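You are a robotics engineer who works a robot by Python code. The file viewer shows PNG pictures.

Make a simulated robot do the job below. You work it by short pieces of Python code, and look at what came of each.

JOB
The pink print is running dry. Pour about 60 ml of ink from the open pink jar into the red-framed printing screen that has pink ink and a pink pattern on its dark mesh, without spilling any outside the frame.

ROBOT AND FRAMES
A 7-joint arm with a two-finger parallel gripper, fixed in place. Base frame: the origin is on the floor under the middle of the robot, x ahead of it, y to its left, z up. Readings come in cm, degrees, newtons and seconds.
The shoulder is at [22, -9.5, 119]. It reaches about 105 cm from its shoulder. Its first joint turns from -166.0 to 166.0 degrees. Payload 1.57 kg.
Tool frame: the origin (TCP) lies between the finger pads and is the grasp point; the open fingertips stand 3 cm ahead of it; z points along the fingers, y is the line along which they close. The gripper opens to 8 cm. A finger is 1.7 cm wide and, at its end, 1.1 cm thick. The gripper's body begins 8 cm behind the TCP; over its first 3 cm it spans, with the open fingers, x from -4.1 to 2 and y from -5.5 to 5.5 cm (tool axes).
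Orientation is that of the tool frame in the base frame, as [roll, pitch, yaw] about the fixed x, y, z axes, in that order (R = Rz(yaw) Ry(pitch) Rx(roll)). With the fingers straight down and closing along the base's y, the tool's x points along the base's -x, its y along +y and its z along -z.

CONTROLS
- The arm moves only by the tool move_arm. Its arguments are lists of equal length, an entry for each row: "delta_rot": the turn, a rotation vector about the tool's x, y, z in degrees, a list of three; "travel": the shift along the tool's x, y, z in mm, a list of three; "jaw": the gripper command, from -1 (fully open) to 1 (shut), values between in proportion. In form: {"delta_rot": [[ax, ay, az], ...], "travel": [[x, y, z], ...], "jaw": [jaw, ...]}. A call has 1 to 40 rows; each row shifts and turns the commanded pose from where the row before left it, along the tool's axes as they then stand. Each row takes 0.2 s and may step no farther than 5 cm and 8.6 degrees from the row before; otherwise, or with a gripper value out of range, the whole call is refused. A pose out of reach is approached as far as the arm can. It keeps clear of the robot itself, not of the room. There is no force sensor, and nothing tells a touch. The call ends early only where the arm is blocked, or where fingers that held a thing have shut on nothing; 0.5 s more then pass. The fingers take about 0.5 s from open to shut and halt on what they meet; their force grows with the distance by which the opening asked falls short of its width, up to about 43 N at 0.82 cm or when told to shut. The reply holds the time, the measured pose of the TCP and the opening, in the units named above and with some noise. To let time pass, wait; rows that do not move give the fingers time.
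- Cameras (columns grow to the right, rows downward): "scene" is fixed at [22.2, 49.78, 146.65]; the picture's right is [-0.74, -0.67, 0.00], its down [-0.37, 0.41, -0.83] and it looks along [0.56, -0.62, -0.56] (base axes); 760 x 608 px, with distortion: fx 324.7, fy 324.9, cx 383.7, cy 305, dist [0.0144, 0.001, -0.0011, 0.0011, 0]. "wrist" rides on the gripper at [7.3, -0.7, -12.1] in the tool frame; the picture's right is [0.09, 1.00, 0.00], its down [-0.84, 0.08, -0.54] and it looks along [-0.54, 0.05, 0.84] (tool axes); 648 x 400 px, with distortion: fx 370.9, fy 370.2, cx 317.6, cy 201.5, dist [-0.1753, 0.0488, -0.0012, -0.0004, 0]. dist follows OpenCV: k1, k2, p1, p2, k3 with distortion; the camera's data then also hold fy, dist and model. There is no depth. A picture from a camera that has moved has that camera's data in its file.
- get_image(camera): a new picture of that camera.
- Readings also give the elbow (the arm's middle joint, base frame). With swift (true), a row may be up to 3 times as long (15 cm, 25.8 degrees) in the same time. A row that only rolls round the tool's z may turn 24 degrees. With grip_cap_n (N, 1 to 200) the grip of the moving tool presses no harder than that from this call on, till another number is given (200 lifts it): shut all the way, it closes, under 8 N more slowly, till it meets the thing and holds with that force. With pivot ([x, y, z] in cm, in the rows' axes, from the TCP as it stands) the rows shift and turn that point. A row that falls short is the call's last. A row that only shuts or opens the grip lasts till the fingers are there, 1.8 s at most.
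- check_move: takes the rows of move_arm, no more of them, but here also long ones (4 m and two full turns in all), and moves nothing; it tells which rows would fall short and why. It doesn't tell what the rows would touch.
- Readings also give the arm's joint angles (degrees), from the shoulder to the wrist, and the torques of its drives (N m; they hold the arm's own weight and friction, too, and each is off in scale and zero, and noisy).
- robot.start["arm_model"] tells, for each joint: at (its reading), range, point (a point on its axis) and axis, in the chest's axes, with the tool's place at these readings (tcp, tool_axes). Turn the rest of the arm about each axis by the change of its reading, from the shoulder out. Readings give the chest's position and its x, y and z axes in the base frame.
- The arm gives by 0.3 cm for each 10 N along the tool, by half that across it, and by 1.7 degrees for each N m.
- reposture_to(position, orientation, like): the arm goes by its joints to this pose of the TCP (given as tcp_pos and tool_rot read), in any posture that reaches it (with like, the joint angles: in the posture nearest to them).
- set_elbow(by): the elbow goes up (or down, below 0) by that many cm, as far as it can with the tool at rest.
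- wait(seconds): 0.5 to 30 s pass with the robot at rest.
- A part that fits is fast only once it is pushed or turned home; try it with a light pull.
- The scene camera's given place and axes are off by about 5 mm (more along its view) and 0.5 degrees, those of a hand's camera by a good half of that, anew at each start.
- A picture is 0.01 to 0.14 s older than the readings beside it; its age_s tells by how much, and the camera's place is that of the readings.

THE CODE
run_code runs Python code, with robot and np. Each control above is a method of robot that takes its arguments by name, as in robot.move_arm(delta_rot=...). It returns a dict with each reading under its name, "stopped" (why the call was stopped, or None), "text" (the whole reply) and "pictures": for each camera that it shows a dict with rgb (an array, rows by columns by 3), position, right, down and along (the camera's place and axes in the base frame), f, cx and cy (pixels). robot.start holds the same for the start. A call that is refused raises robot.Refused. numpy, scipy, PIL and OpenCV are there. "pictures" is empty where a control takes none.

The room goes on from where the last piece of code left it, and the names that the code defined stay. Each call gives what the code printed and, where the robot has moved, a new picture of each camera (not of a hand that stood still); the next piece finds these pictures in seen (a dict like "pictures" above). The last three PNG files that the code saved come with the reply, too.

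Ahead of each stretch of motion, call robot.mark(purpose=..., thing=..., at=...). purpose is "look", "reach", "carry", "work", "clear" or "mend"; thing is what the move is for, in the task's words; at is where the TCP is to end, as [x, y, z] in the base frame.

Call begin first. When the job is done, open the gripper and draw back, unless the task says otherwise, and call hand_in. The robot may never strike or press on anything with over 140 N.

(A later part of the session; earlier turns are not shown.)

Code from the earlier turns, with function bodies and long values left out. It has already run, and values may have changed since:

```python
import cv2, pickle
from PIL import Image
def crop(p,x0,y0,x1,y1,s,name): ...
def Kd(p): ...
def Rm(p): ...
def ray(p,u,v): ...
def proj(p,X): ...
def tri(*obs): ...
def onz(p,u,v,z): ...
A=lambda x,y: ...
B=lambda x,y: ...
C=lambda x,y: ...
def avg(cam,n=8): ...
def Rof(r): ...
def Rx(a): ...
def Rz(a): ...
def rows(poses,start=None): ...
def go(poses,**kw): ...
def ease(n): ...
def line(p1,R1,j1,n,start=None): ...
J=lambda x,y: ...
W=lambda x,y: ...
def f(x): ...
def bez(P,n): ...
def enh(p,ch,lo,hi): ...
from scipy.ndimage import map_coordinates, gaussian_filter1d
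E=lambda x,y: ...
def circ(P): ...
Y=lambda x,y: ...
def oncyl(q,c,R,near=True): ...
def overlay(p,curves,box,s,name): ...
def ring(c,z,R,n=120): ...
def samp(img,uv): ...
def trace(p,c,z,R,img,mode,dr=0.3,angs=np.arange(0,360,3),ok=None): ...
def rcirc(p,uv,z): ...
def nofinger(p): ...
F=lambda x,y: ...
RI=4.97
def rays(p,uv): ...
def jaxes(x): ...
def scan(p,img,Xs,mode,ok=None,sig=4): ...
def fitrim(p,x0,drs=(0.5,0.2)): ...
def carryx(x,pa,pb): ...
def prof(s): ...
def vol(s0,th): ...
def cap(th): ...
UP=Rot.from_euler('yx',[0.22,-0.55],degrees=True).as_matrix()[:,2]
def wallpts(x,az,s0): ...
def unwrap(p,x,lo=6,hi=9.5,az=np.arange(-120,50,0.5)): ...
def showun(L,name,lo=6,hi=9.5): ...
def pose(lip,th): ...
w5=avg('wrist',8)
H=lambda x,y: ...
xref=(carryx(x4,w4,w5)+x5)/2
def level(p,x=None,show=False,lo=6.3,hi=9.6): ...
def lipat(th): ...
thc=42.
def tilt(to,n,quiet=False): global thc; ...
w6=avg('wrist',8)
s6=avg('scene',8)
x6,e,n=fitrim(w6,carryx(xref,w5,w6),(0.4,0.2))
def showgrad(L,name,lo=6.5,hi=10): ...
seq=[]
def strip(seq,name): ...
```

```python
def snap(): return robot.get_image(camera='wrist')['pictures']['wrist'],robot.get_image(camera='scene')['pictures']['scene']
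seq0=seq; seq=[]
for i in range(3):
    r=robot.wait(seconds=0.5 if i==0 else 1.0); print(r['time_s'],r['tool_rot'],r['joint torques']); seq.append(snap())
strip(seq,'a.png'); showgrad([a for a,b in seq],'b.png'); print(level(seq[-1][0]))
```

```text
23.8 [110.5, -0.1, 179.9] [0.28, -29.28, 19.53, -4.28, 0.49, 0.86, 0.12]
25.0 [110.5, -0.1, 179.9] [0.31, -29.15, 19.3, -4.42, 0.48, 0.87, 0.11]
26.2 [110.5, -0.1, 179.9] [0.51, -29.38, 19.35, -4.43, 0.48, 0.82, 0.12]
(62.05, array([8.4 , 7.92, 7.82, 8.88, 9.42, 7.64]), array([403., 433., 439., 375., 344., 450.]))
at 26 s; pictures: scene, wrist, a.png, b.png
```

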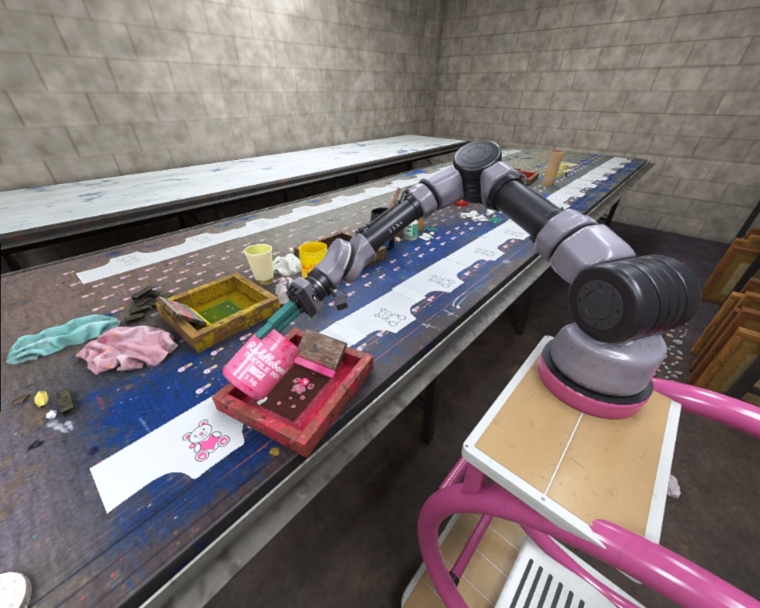

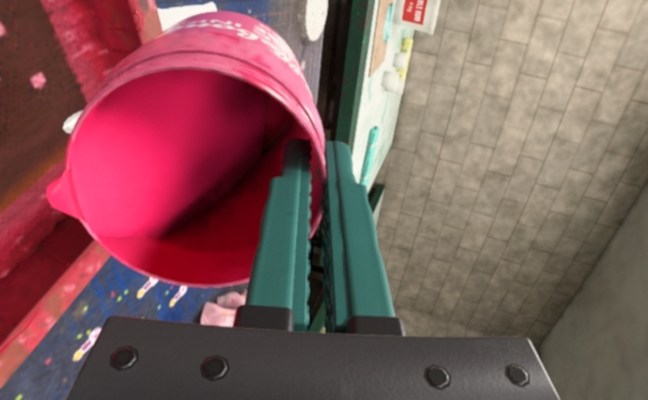

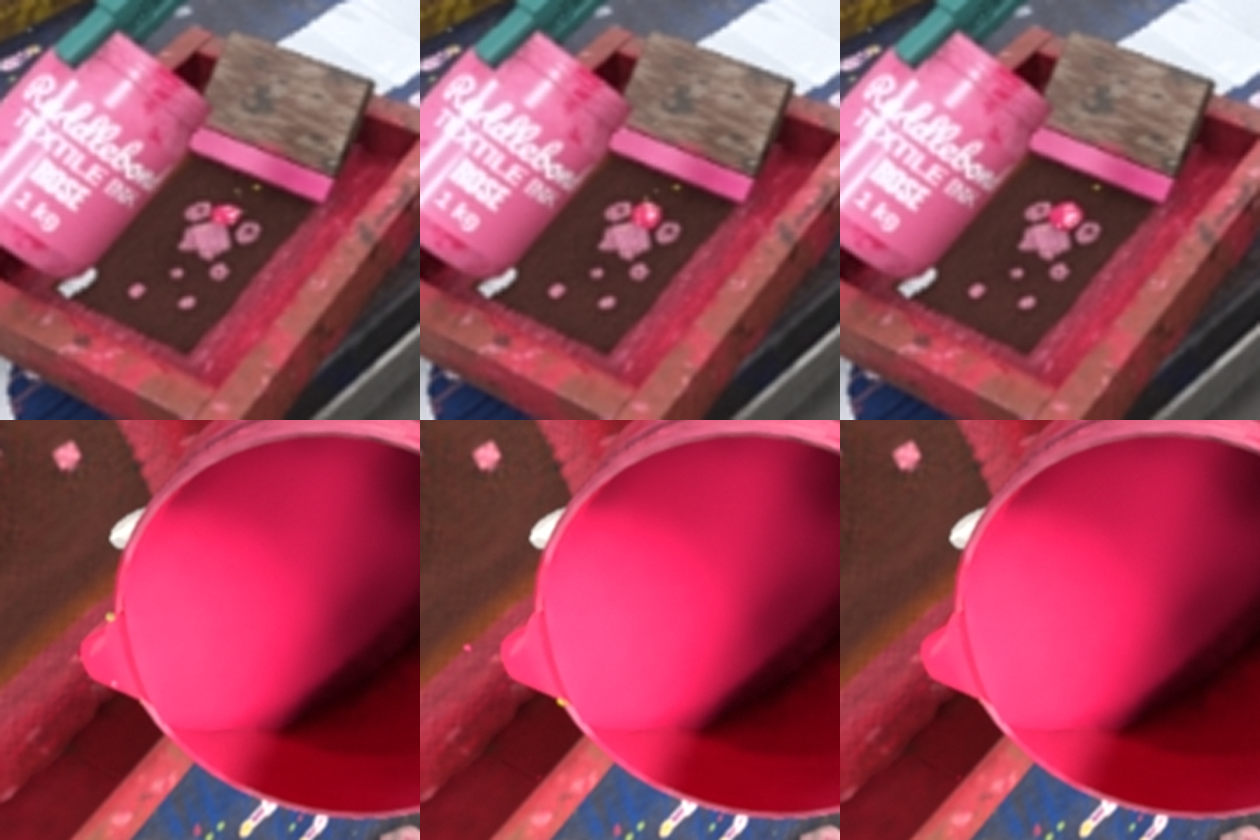

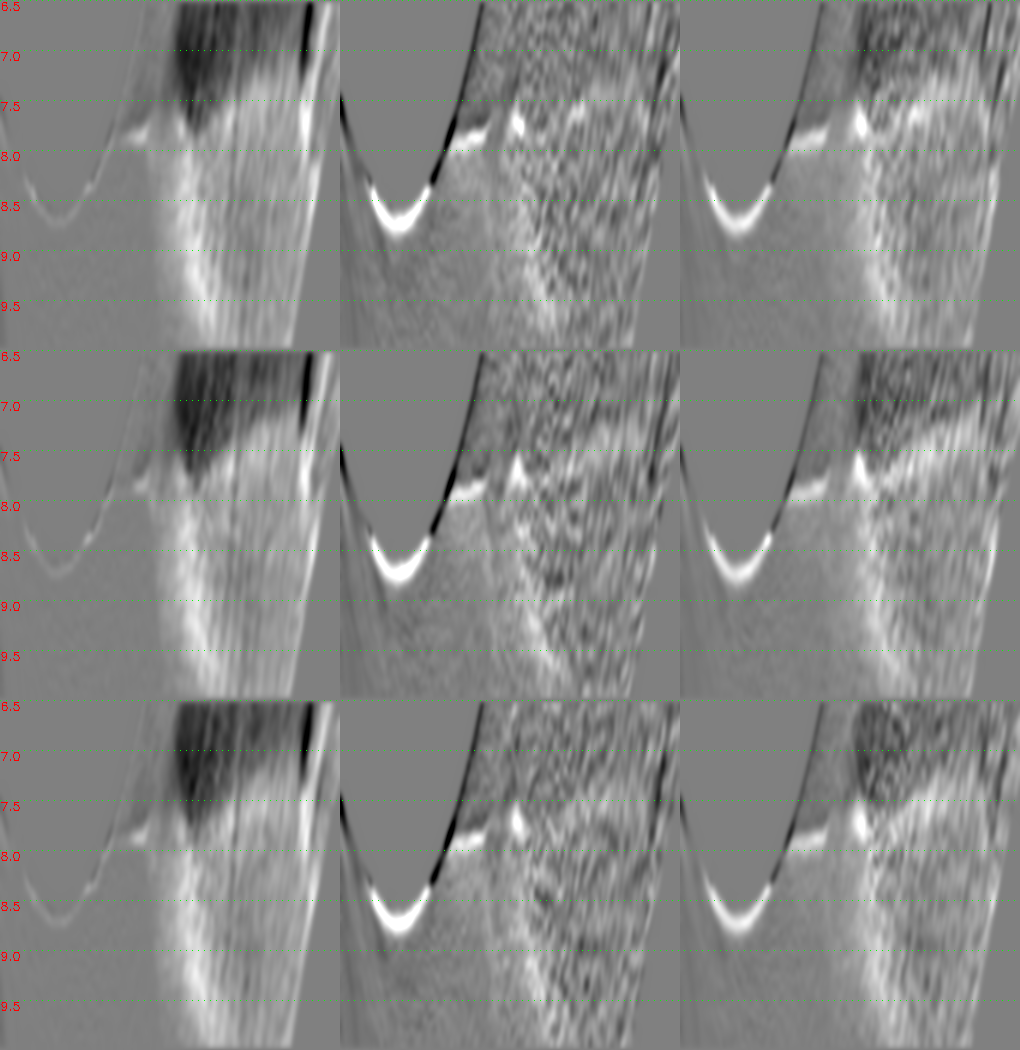

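```python
seq1=seq; pre=snap()
r=tilt(65.0,6); seq=[snap()]
for i in range(2):
    r=robot.wait(seconds=1.0); print(r['time_s'],r['tool_rot'],r['joint torques']); seq.append(snap())
strip(seq,'a.png'); showgrad([a for a,b in seq],'b.png'); print(level(seq[-1][0]))
th=level(seq[-1][0])[0]; print([(s,round(vol(s,th))) for s in (7.8,8,8.2,8.4,8.6,8.8,9,9.2)])
```

```text
time_s: 30.7
tcp_pos: [75.08, 25.19, 104.99]
tool_rot: [107.9, 0.0, 179.8]
opening: 0.49
joint angles: [31.3, 76.3, 67.8, 107.9, 21.7, 20.6, -31.5]
joint torques: [0.82, -29.37, 19.62, -3.57, 0.57, 0.97, 0.16]
elbow: [60.21, -28.42, 127.94]
joints allow a turn about the tool's z of: [250.0, -210.0]
chest position: [22.11, -0.11, 118.89]
chest axes: [[1.0, 0.0, -0.0012], [0.0, 1.0, 0.0006], [0.0012, -0.0006, 1.0]]
31.9 [107.9, 0.0, 179.8] [0.24, -29.03, 19.52, -3.5, 0.45, 0.96, 0.13]
33.1 [107.9, 0.0, 179.8] [0.49, -28.77, 19.6, -3.27, 0.46, 0.92, 0.17]
(64.51, array([9.22, 8.58, 8.56, 9.14, 9.5 , 8.18]), array([365., 401., 402., 370., 350., 423.]))
[(7.8, 445), (8, 433), (8.2, 422), (8.4, 411), (8.6, 400), (8.8, 389), (9, 377), (9.2, 367)]
at 33 s; pictures: scene, wrist, a.png, b.png
```

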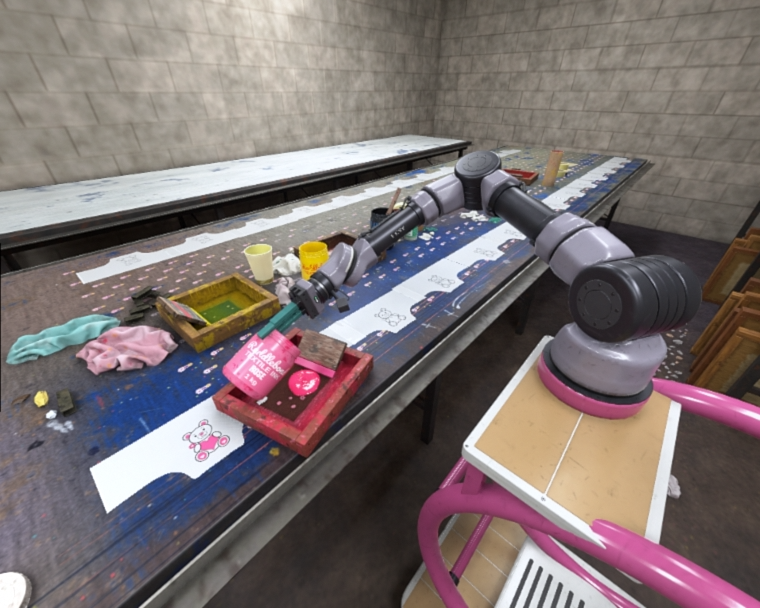

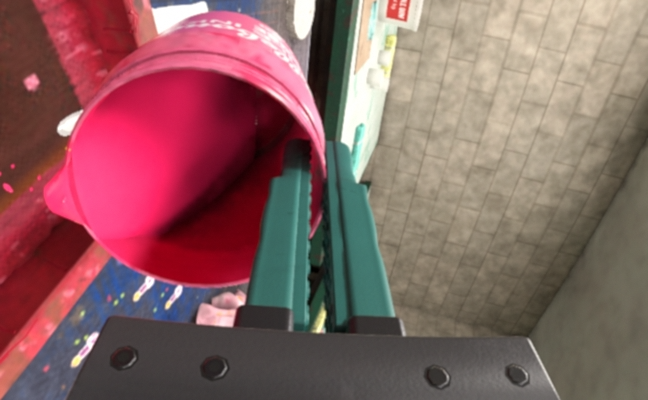

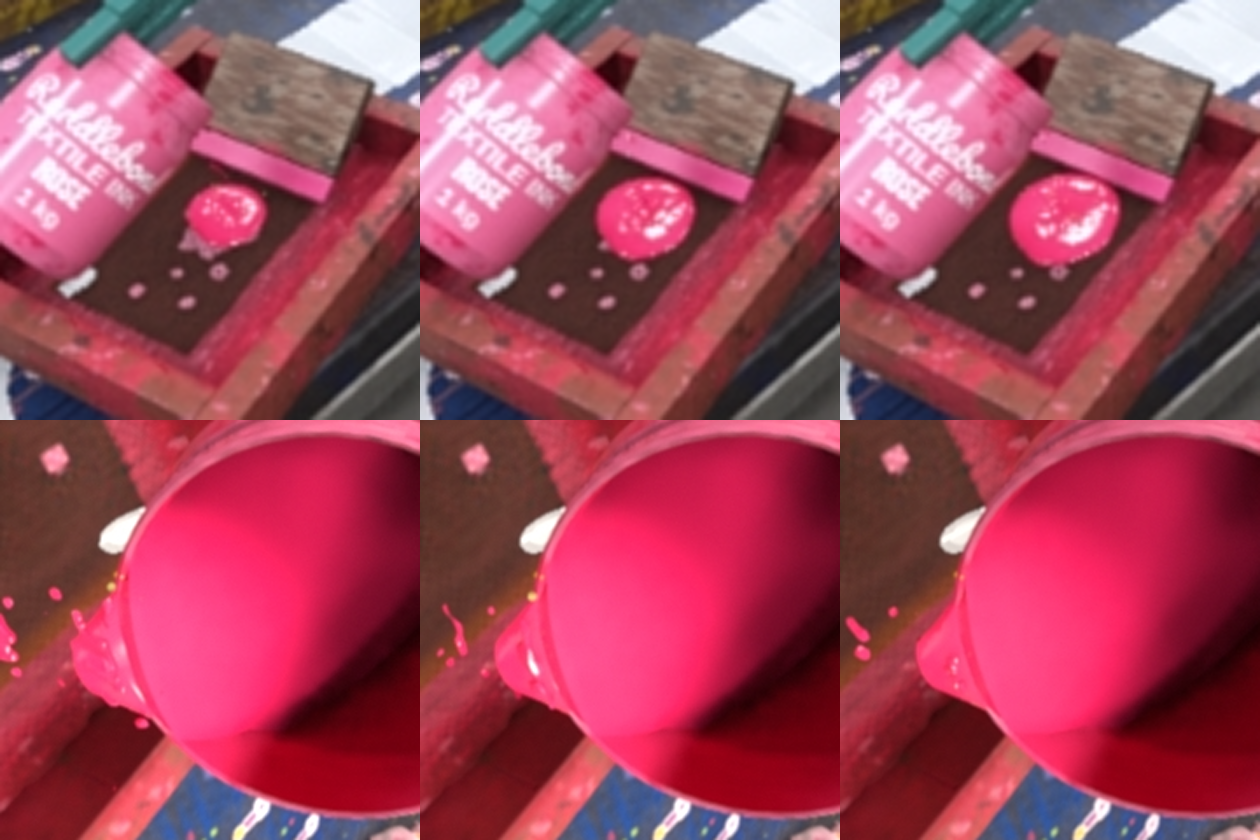

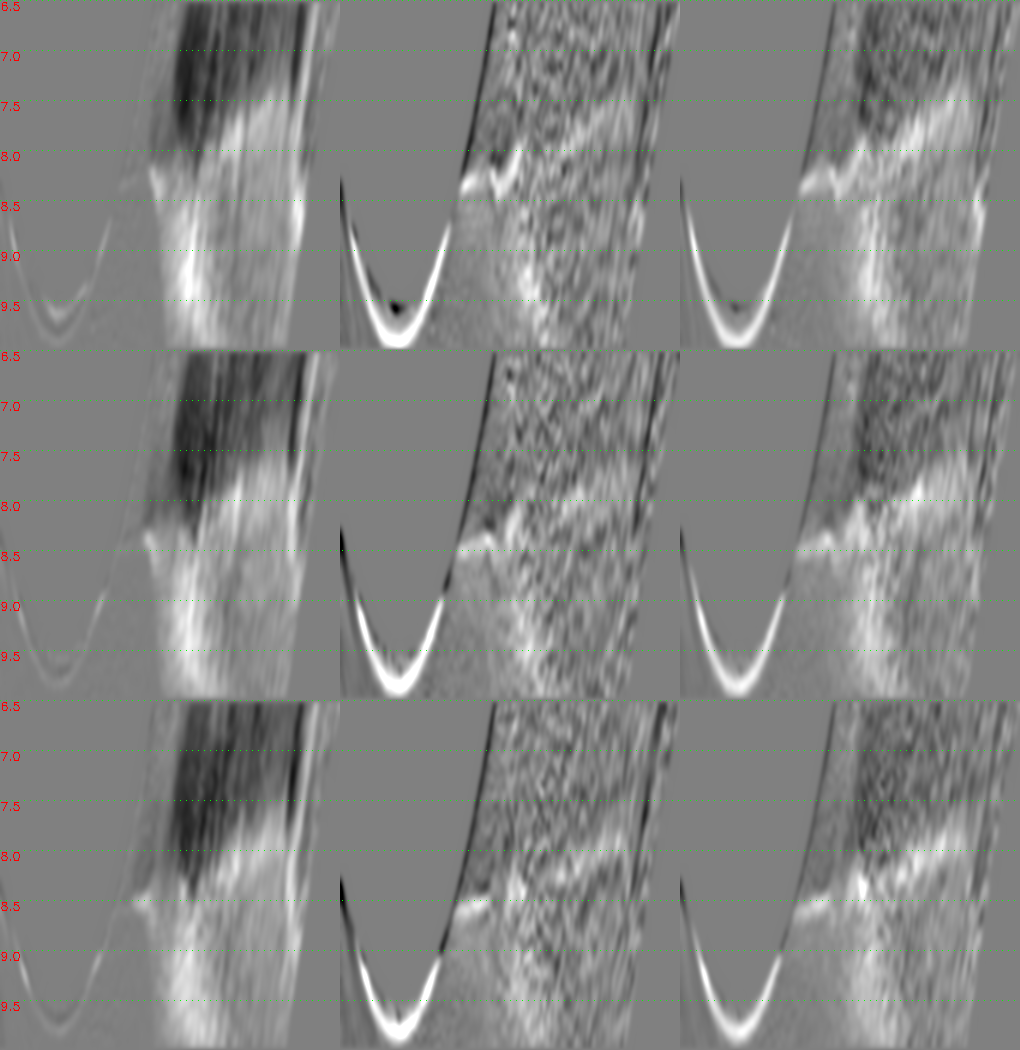

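```python
seq2=seq; pre2=snap()
r=tilt(65.7,3); seq=[pre2]
for i in range(2):
    r=robot.wait(seconds=1.2); print(r['time_s'],r['tool_rot'],r['joint torques']); seq.append(snap())
strip(seq,'a.png'); showgrad([a for a,b in seq],'b.png',7,10.5); print(level(seq[0][0]),level(seq[-1][0]))
th=level(seq[-1][0])[0]; print([(s,round(vol(s,th))) for s in (8.2,8.4,8.6,8.8,9,9.2,9.4)])
```

```text
time_s: 37.3
tcp_pos: [74.98, 25.29, 104.88]
tool_rot: [107.4, -0.1, 179.9]
opening: 0.49
joint angles: [31.5, 77.0, 68.0, 107.8, 21.6, 20.7, -31.9]
joint torques: [1.22, -29.45, 19.51, -3.0, 0.48, 0.87, 0.1]
elbow: [60.33, -28.48, 127.48]
joints allow a turn about the tool's z of: [260.0, -210.0]
chest position: [22.11, -0.11, 118.89]
chest axes: [[1.0, 0.0, -0.0012], [0.0, 1.0, 0.0006], [0.0012, -0.0006, 1.0]]
38.5 [107.4, -0.1, 179.9] [0.43, -29.06, 19.64, -3.26, 0.45, 0.94, 0.1]
39.9 [107.4, -0.1, 179.9] [0.55, -29.16, 19.46, -3.12, 0.42, 0.94, 0.12]
(64.52, array([9.28, 8.68, 9.38, 9.02, 8.56, 8.22]), array([362., 395., 357., 376., 402., 421.])) (65.14, array([9.5 , 8.94, 9.5 , 9.24, 8.8 , 8.64]), array([353., 383., 353., 367., 391., 400.]))
[(8.2, 424), (8.4, 413), (8.6, 402), (8.8, 391), (9, 380), (9.2, 369), (9.4, 359)]
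at 40 s; pictures: scene, wrist, a.png, b.png
```

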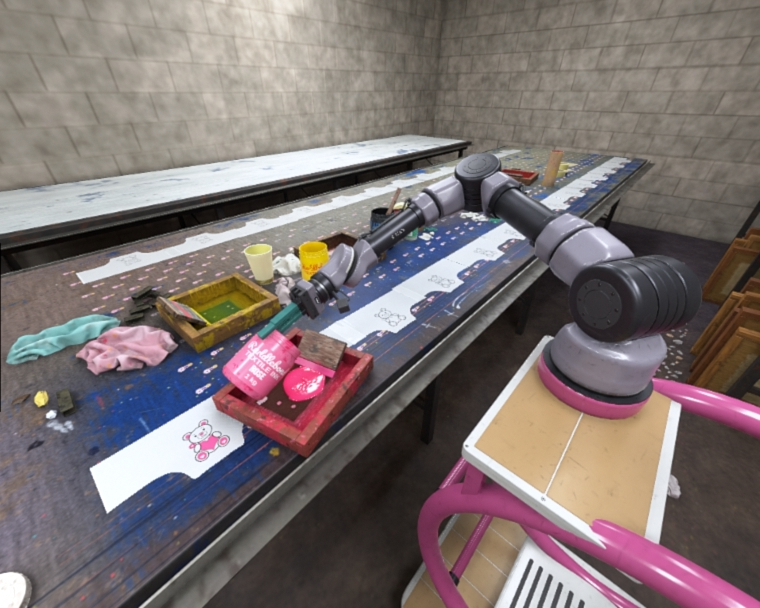

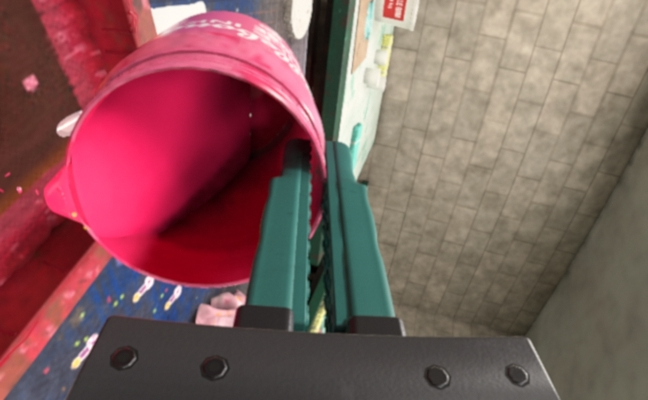

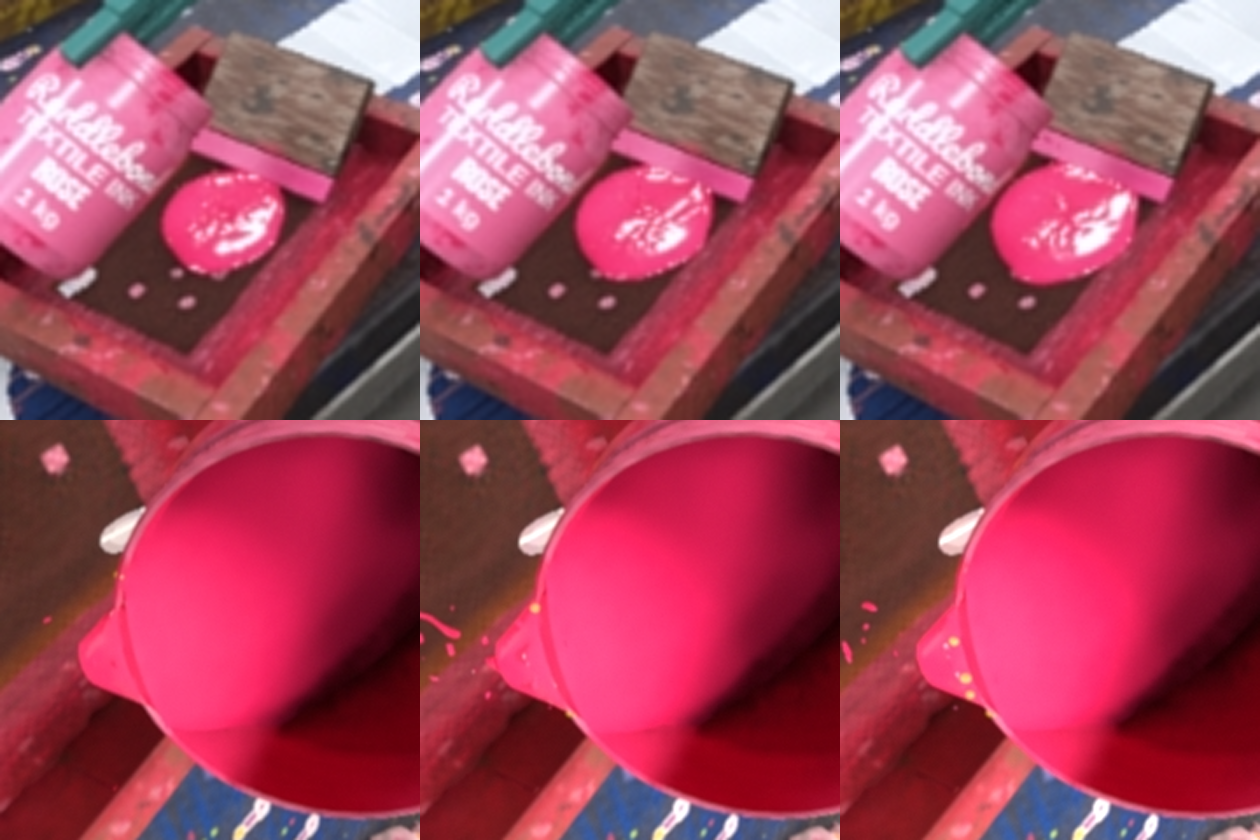

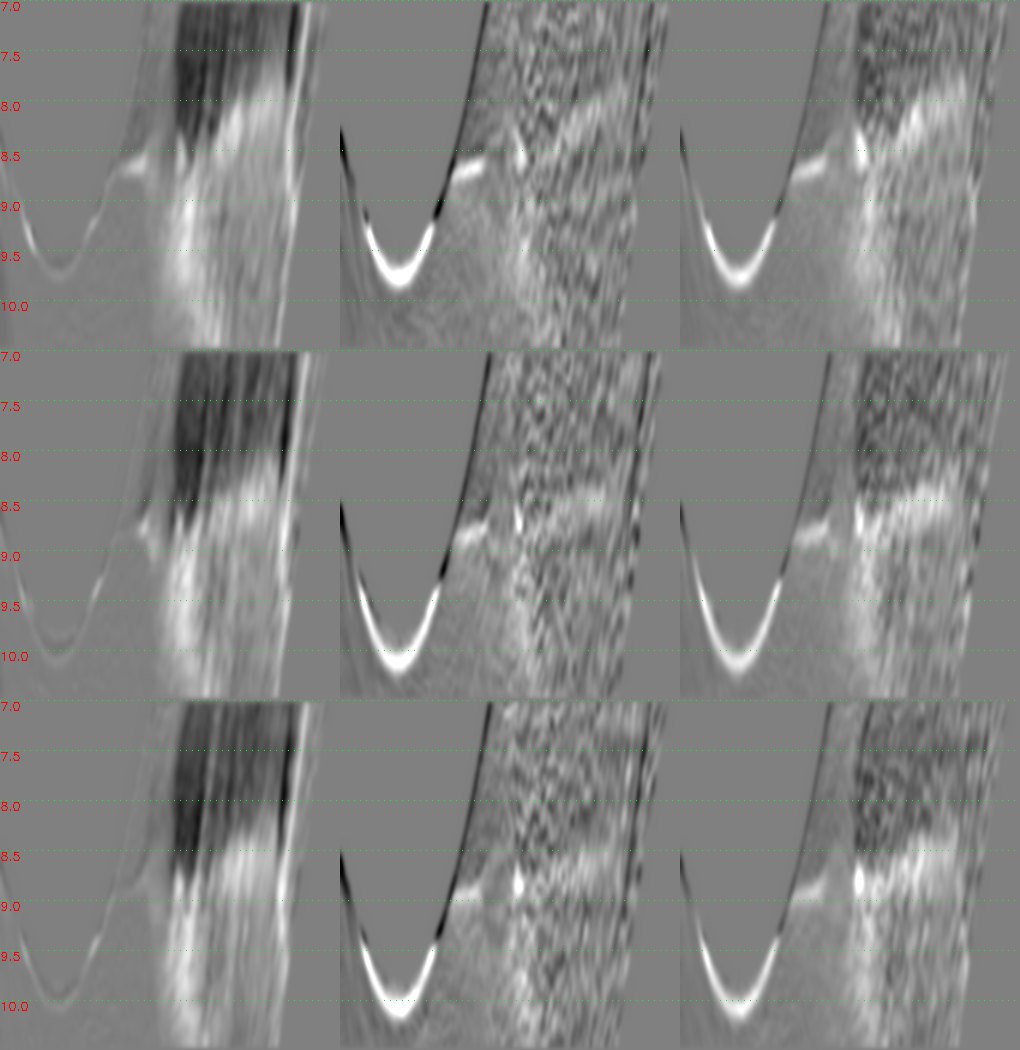

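```python
seq3=seq; seq=[snap()]
r=robot.wait(seconds=1.5); seq.append(snap())
r=tilt(55,7)
r=robot.wait(seconds=1.0); print(r['tool_rot'])
w7=avg('wrist',6); s7=avg('scene',4); seq.append((w7,s7))
strip(seq,'a.png'); showgrad([seq[1][0],w6,w7],'b.png',7,10.5); print(level(seq[0][0]),level(seq[1][0]),level(w7))
th=level(w7)[0]; print([(s,round(vol(s,th))) for s in (7.45,7.55,8.1,8.2,8.3,8.4,8.5)])
crop(w7,0,0,360,300,3.5,'c.png')
```

```text
time_s: 46.5
tcp_pos: [75.01, 26.47, 106.01]
tool_rot: [117.9, 0.0, 179.9]
opening: 0.49
joint angles: [25.2, 64.3, 61.9, 107.2, 23.1, 20.9, -24.1]
joint torques: [0.79, -28.42, 17.12, -6.67, 0.48, 0.57, 0.13]
elbow: [59.78, -23.16, 136.0]
joints allow a turn about the tool's z of: [240.0, -220.0]
chest position: [22.1, -0.09, 118.9]
chest axes: [[1.0, 0.0, -0.0012], [0.0, 1.0, 0.0004], [0.0012, -0.0004, 1.0]]
[117.9, 0.0, 179.9]
(65.14, array([9.56, 9.02, 9.22, 8.92, 8.84, 8.72]), array([350., 379., 368., 385., 389., 395.])) (65.14, array([9.58, 9.02, 9.26, 8.98, 9.1 , 8.78]), array([349., 379., 366., 381., 375., 392.])) (54.56, array([8.46, 8.64, 8.56, 8.2 , 8.2 , 8.28]), array([385., 373., 379., 403., 403., 398.]))
[(7.45, 456), (7.55, 449), (8.1, 410), (8.2, 403), (8.3, 396), (8.4, 390), (8.5, 383)]
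at 47 s; pictures: scene, wrist, a.png, b.png, c.png
```

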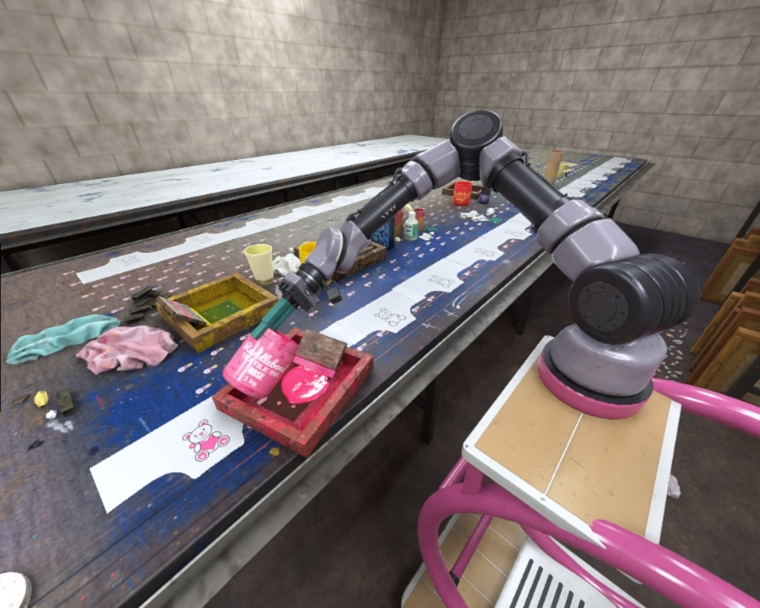

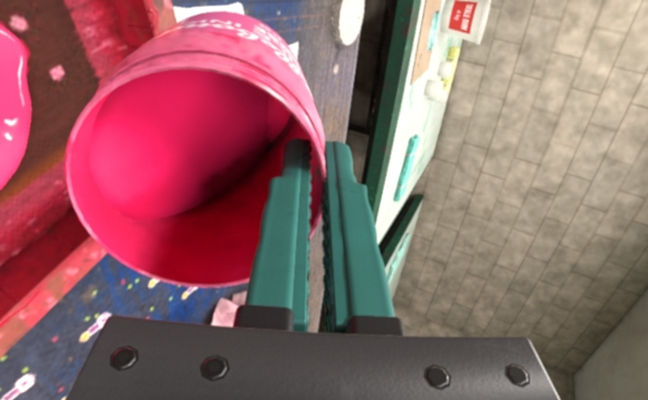

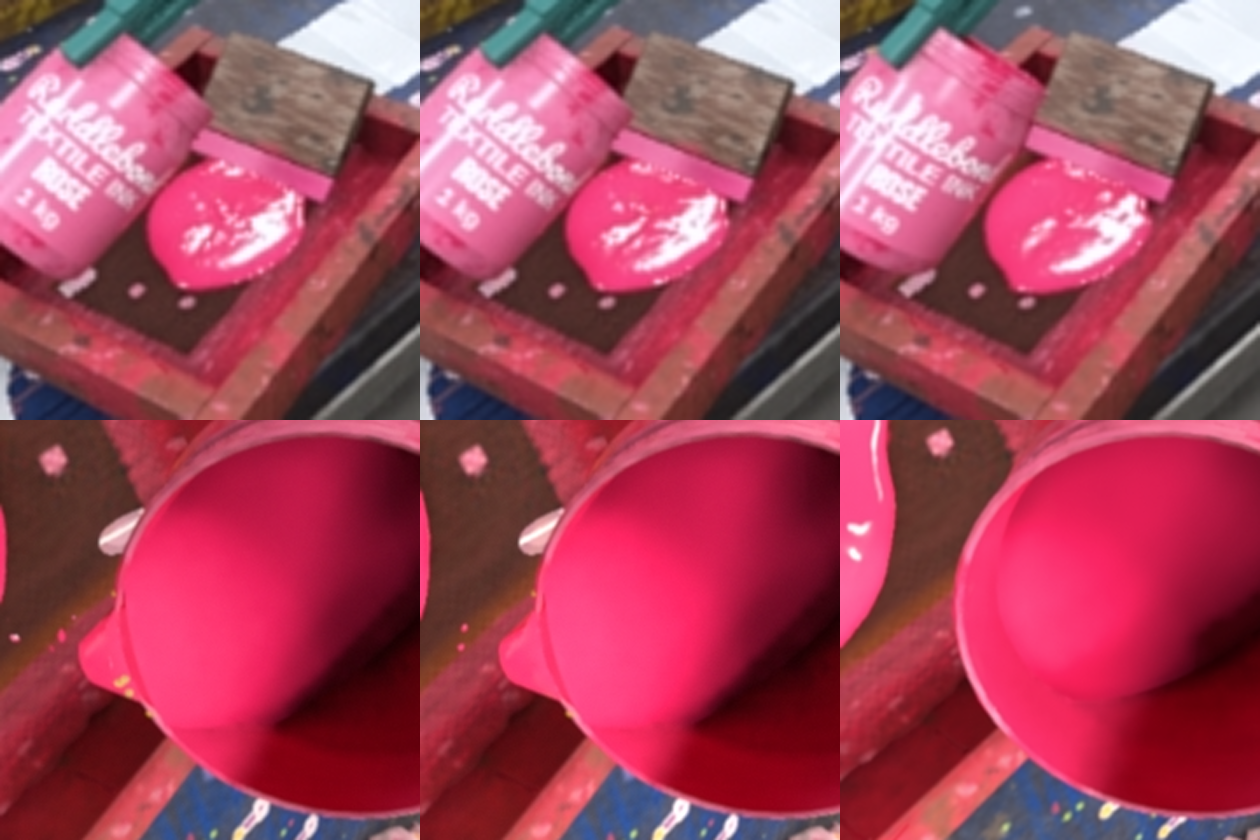

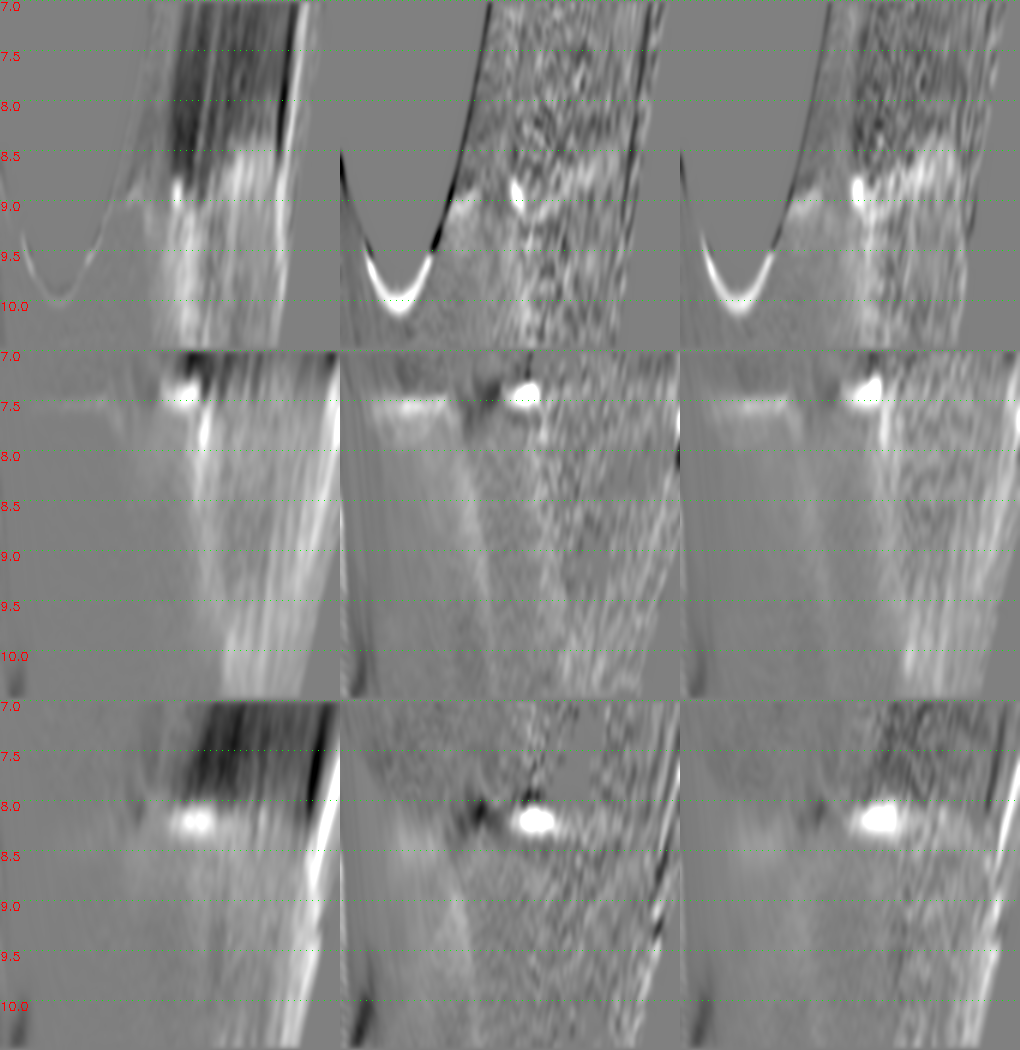

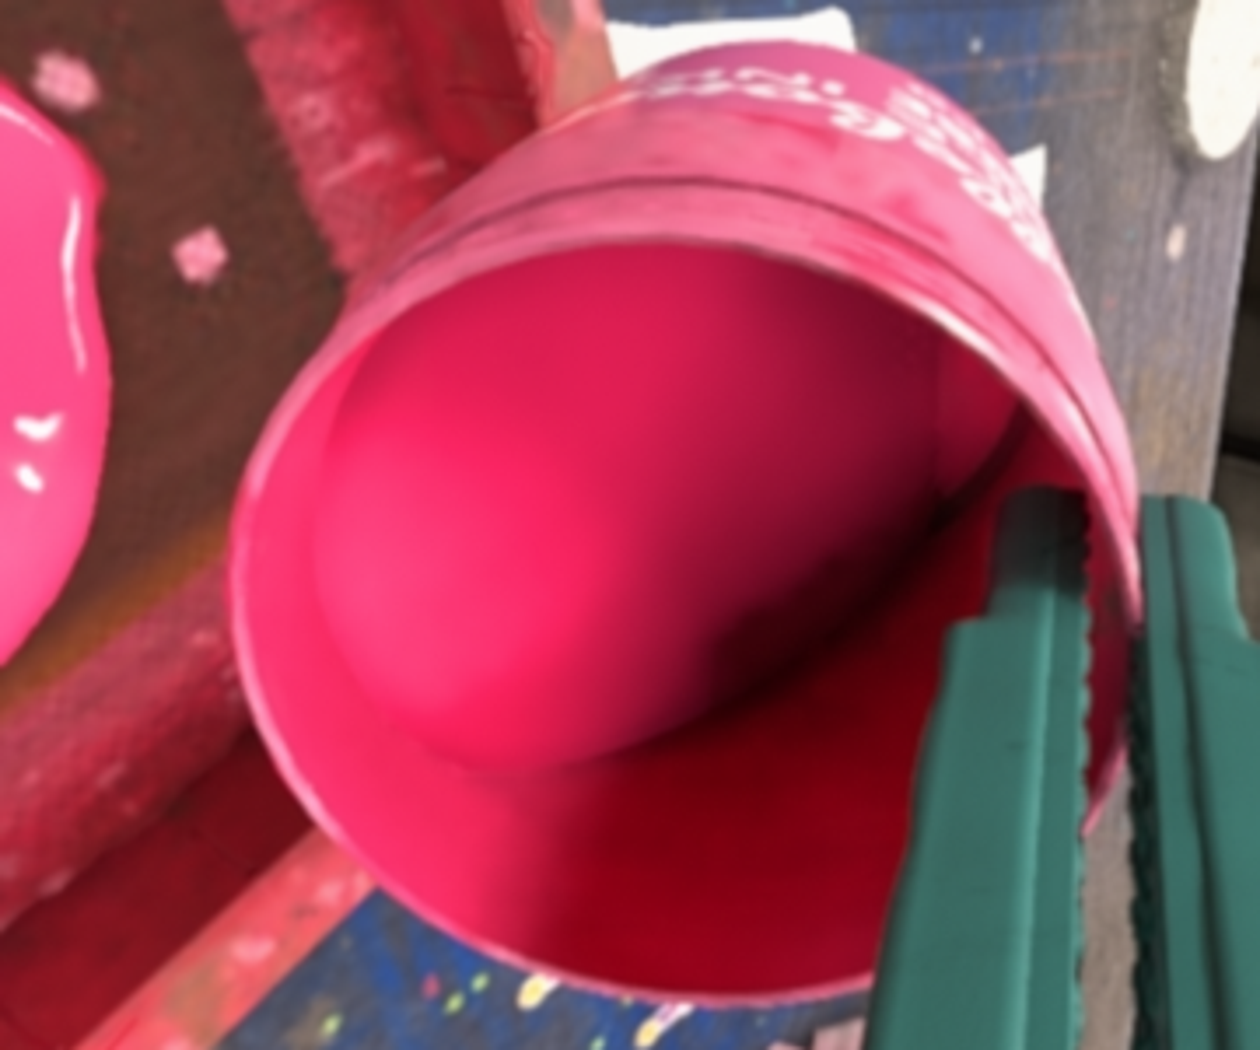

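```python
w7b=avg('wrist',12)
robot.mark(purpose='work',thing='right the open pink jar over the screen',at=pose(lipat(42),42)[0].round(1).tolist())
P=[pose(np.array(lipat(t))+(55-t)/13*(np.array([75.5,21,101.5])-lipat(42)),t) for t in 55-13*ease(6)]; thc=42
r=go(P)
w8=avg('wrist',12); s8=avg('scene',8)
showgrad([w7b,w5,w8],'b.png',6.5,9.5); print(level(w7b));print(level(w5));print(level(w8))
showun([(w5,xref),(w8,carryx(xref,w5,w8))],'a.png',6,10)
crop(s8,200,290,400,470,5,'c.png')
```

```text
time_s: 49.0
tcp_pos: [75.33, 28.09, 107.26]
tool_rot: [130.7, -0.4, -179.9]
opening: 0.49
joint angles: [13.4, 50.4, 49.5, 103.8, 21.1, 26.5, -13.5]
joint torques: [1.09, -29.15, 12.67, -10.73, 0.42, 0.28, 0.1]
elbow: [56.92, -14.54, 144.75]
joints allow a turn about the tool's z of: [230.0, -230.0]
chest position: [22.1, -0.06, 118.96]
chest axes: [[1.0, 0.0, -0.0012], [0.0, 1.0, 0.0002], [0.0012, -0.0002, 1.0]]
(54.56, array([8.4 , 8.78, 8.54, 8.22, 8.22, 8.24]), array([390., 364., 380., 402., 402., 401.]))
(41.29, array([7.56, 7.54, 7.52, 7.46, 7.42, 7.38]), array([449., 450., 452., 457., 460., 463.]))
(41.87, array([8.06, 8.06, 8.08, 8.08, 8.06, 8.06]), array([410., 410., 408., 408., 410., 410.]))
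dark [(-115, 8.37), (-105, 7.95), (-95, 7.33), (-85, 7.37), (-75, 7.38), (-65, 7.41), (-55, 7.4), (-45, 7.38), (-35, 7.31), (-25, 7.28), (-15, 7.27), (-5, 7.22), (5, 7.17), (15, 7.14), (25, 7.19), (35, 7.42), (45, 6.92)]
dark [(-115, 8.59), (-105, 8.0), (-95, 7.94), (-85, 7.89), (-75, 7.91), (-65, 7.91), (-55, 7.92), (-45, 7.92), (-35, 7.94), (-25, 7.91), (-15, 7.88), (-5, 7.91), (5, 7.88), (15, 7.84), (25, 8.11), (35, 8.26), (45, 7.99)]
at 49 s; pictures: scene, wrist, b.png, a.png, c.png
```

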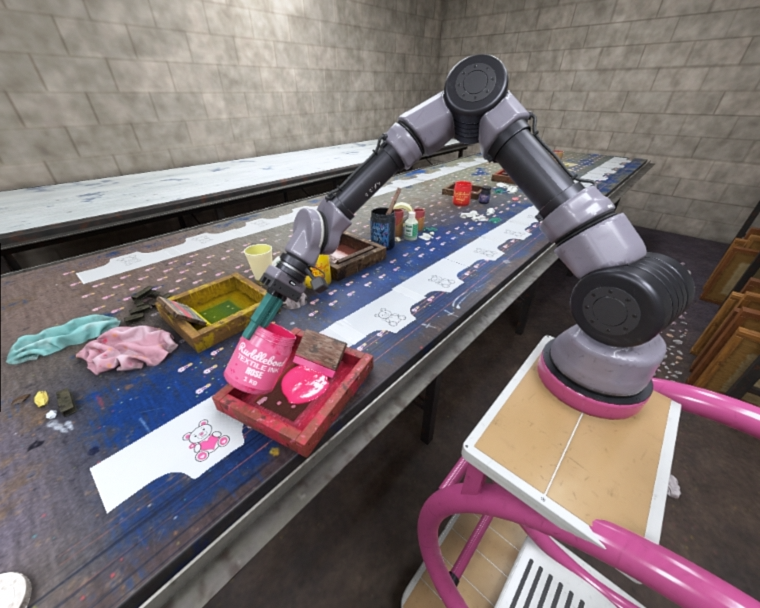

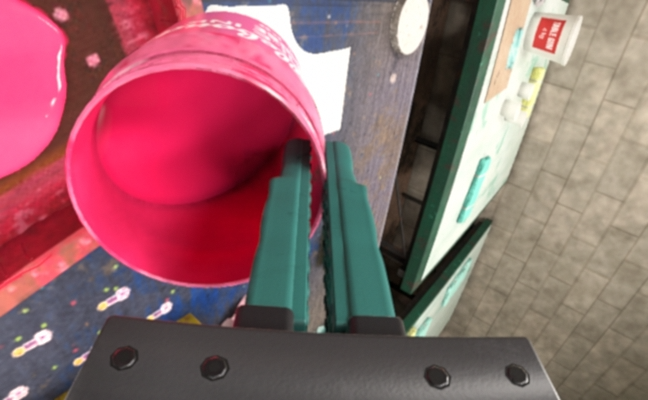

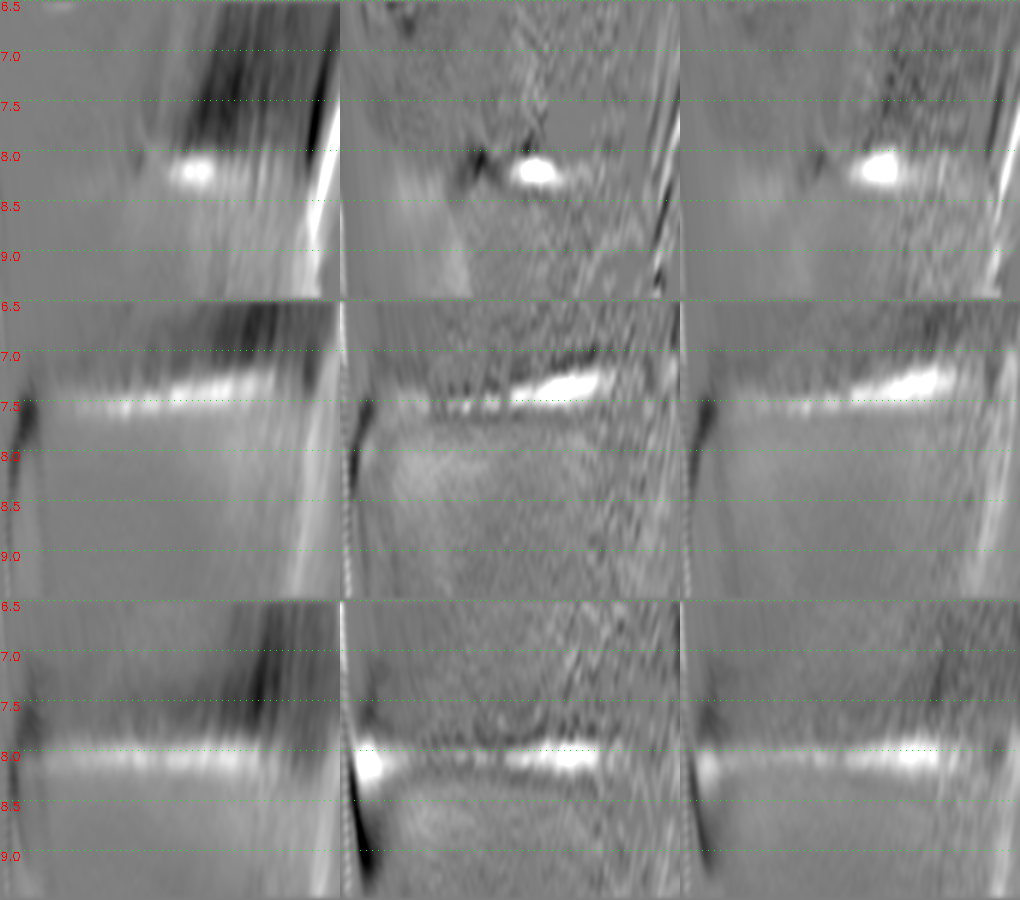

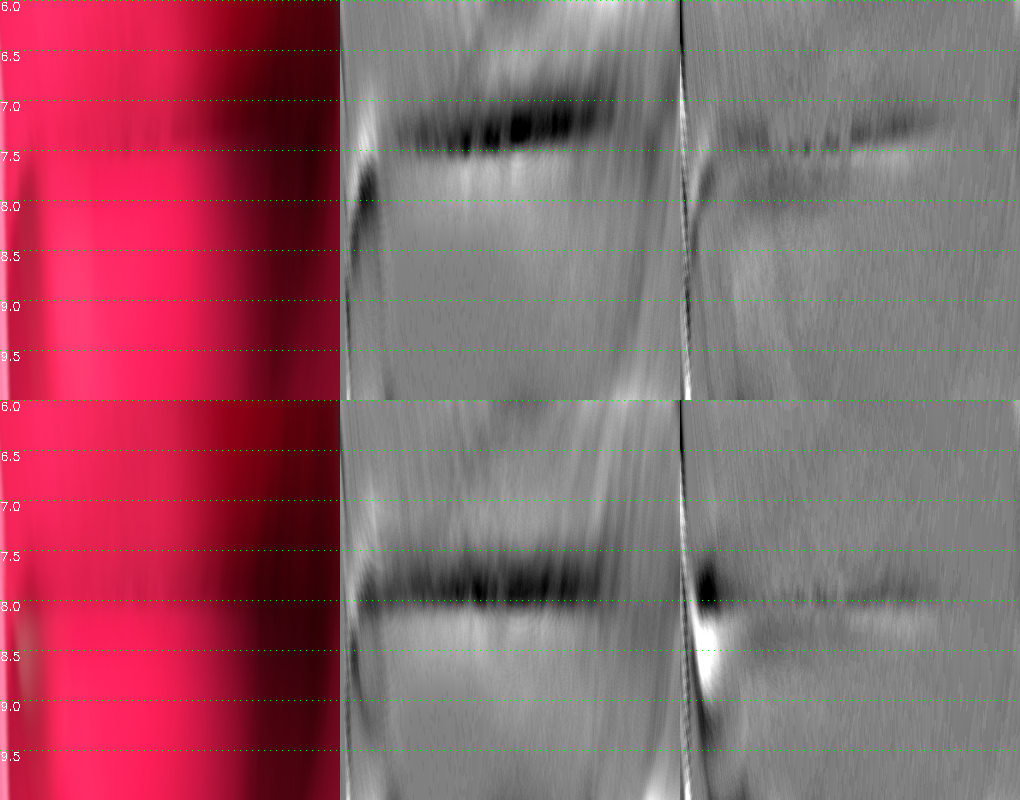

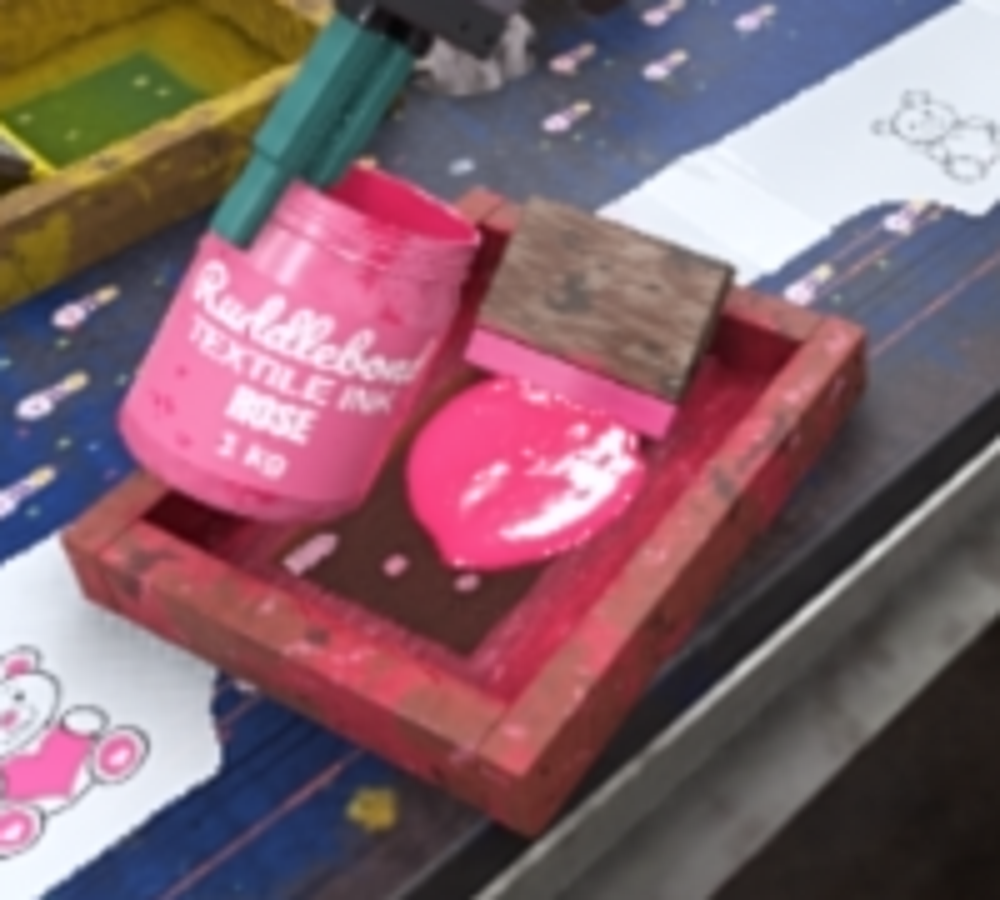

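```python
x7=carryx(xref,w5,w7b); M=jaxes(x7)
I=lambda x,y:(x/3.5-.5,y/3.5-.5)
o,rr_=rays(w7b,[I(935,345),I(938,420),I(940,500)])
P0=x7[:3]-8.22*M[:,2]
for d in rr_:
    X=o+d*((P0-o)@UP)/(d@UP); print('ink meets bottom',M.T@(X-x7[:3]))
o,rr_=rays(w7b,[I(1025,410),I(985,470),I(940,517)])
for s in (13,13.45):
    P0=x7[:3]-s*M[:,2]
    print(s,[np.linalg.norm((M.T@(o+d*((P0-o)@M[:,2])/(d@M[:,2])-x7[:3]))[:2]).round(2) for d in rr_])
def edge(p,c):
    x=carryx(xref,w5,p); q=dict(p); q['rgb']=np.log(p['rgb'].astype(np.float32).sum(2)+10)
    u,s0,az=unwrap(q,x,c-.6,c+.6,np.arange(-90,20,0.5))
    g=gaussian_filter1d(u,4,axis=0,order=1)
    return np.array([(az[i:i+20].mean(),s0[15+g[15:-15,i:i+20].mean(1).argmax()]) for i in range(0,len(az)-19,20)])
w8b=avg('wrist',12)
ea=edge(w5,7.45);eb=edge(w8b,8.05);print(np.c_[ea,eb[:,1],eb[:,1]-ea[:,1]])
a_=np.radians(ea[:,0]); d=eb[:,1]-ea[:,1]
for Am in (np.c_[np.ones(len(a_)),np.sin(a_)],np.c_[np.ones(len(a_)),np.sin(a_),np.cos(a_)]):
    co=np.linalg.lstsq(Am,d,rcond=None)[0]; print(co,co[0]*np.pi*RI**2)
# outer size of the jar, seen from the side by the scene camera
x8=carryx(xref,w5,w8b); M=jaxes(x8); t=np.linspace(0,2*np.pi,90)
rg=lambda s,R:x8[:3]-s*M[:,2]+R*(np.cos(t)[:,None]*M[:,0]+np.sin(t)[:,None]*M[:,1])
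q=dict(s8);q['cx']=s8['cx']-3.2;q['cy']=s8['cy']+.5
overlay(q,[(rg(0,4.72),(0,255,0)),(rg(3.6,5.14),(0,255,255)),(rg(12.5,5.14),(255,255,0)),(rg(13.7,4.4),(255,255,255))],(210,310,310,405),10,'a.png')
```

```text
ink meets bottom [  0.249   2.754 -12.089]
ink meets bottom [  1.786   2.855 -12.228]
ink meets bottom [  3.528   2.942 -12.345]
13 [np.float64(4.95), np.float64(4.98), np.float64(5.16)]
13.45 [np.float64(5.05), np.float64(5.13), np.float64(5.34)]
[[-85.25   7.52   8.07   0.55]
 [-75.25   7.55   8.07   0.52]
 [-65.25   7.55   8.06   0.51]
 [-55.25   7.55   8.06   0.51]
 [-45.25   7.53   8.08   0.55]
 [-35.25   7.49   8.08   0.59]
 [-25.25   7.46   8.07   0.61]
 [-15.25   7.43   8.06   0.63]
 [ -5.25   7.38   8.06   0.68]
 [  4.75   7.34   8.07   0.73]
 [ 14.75   7.33   8.12   0.79]]
[0.709 0.207] 54.98532205552138
[ 0.83   0.284 -0.12 ] 64.44368651176688
at 49 s; pictures: a.png
```

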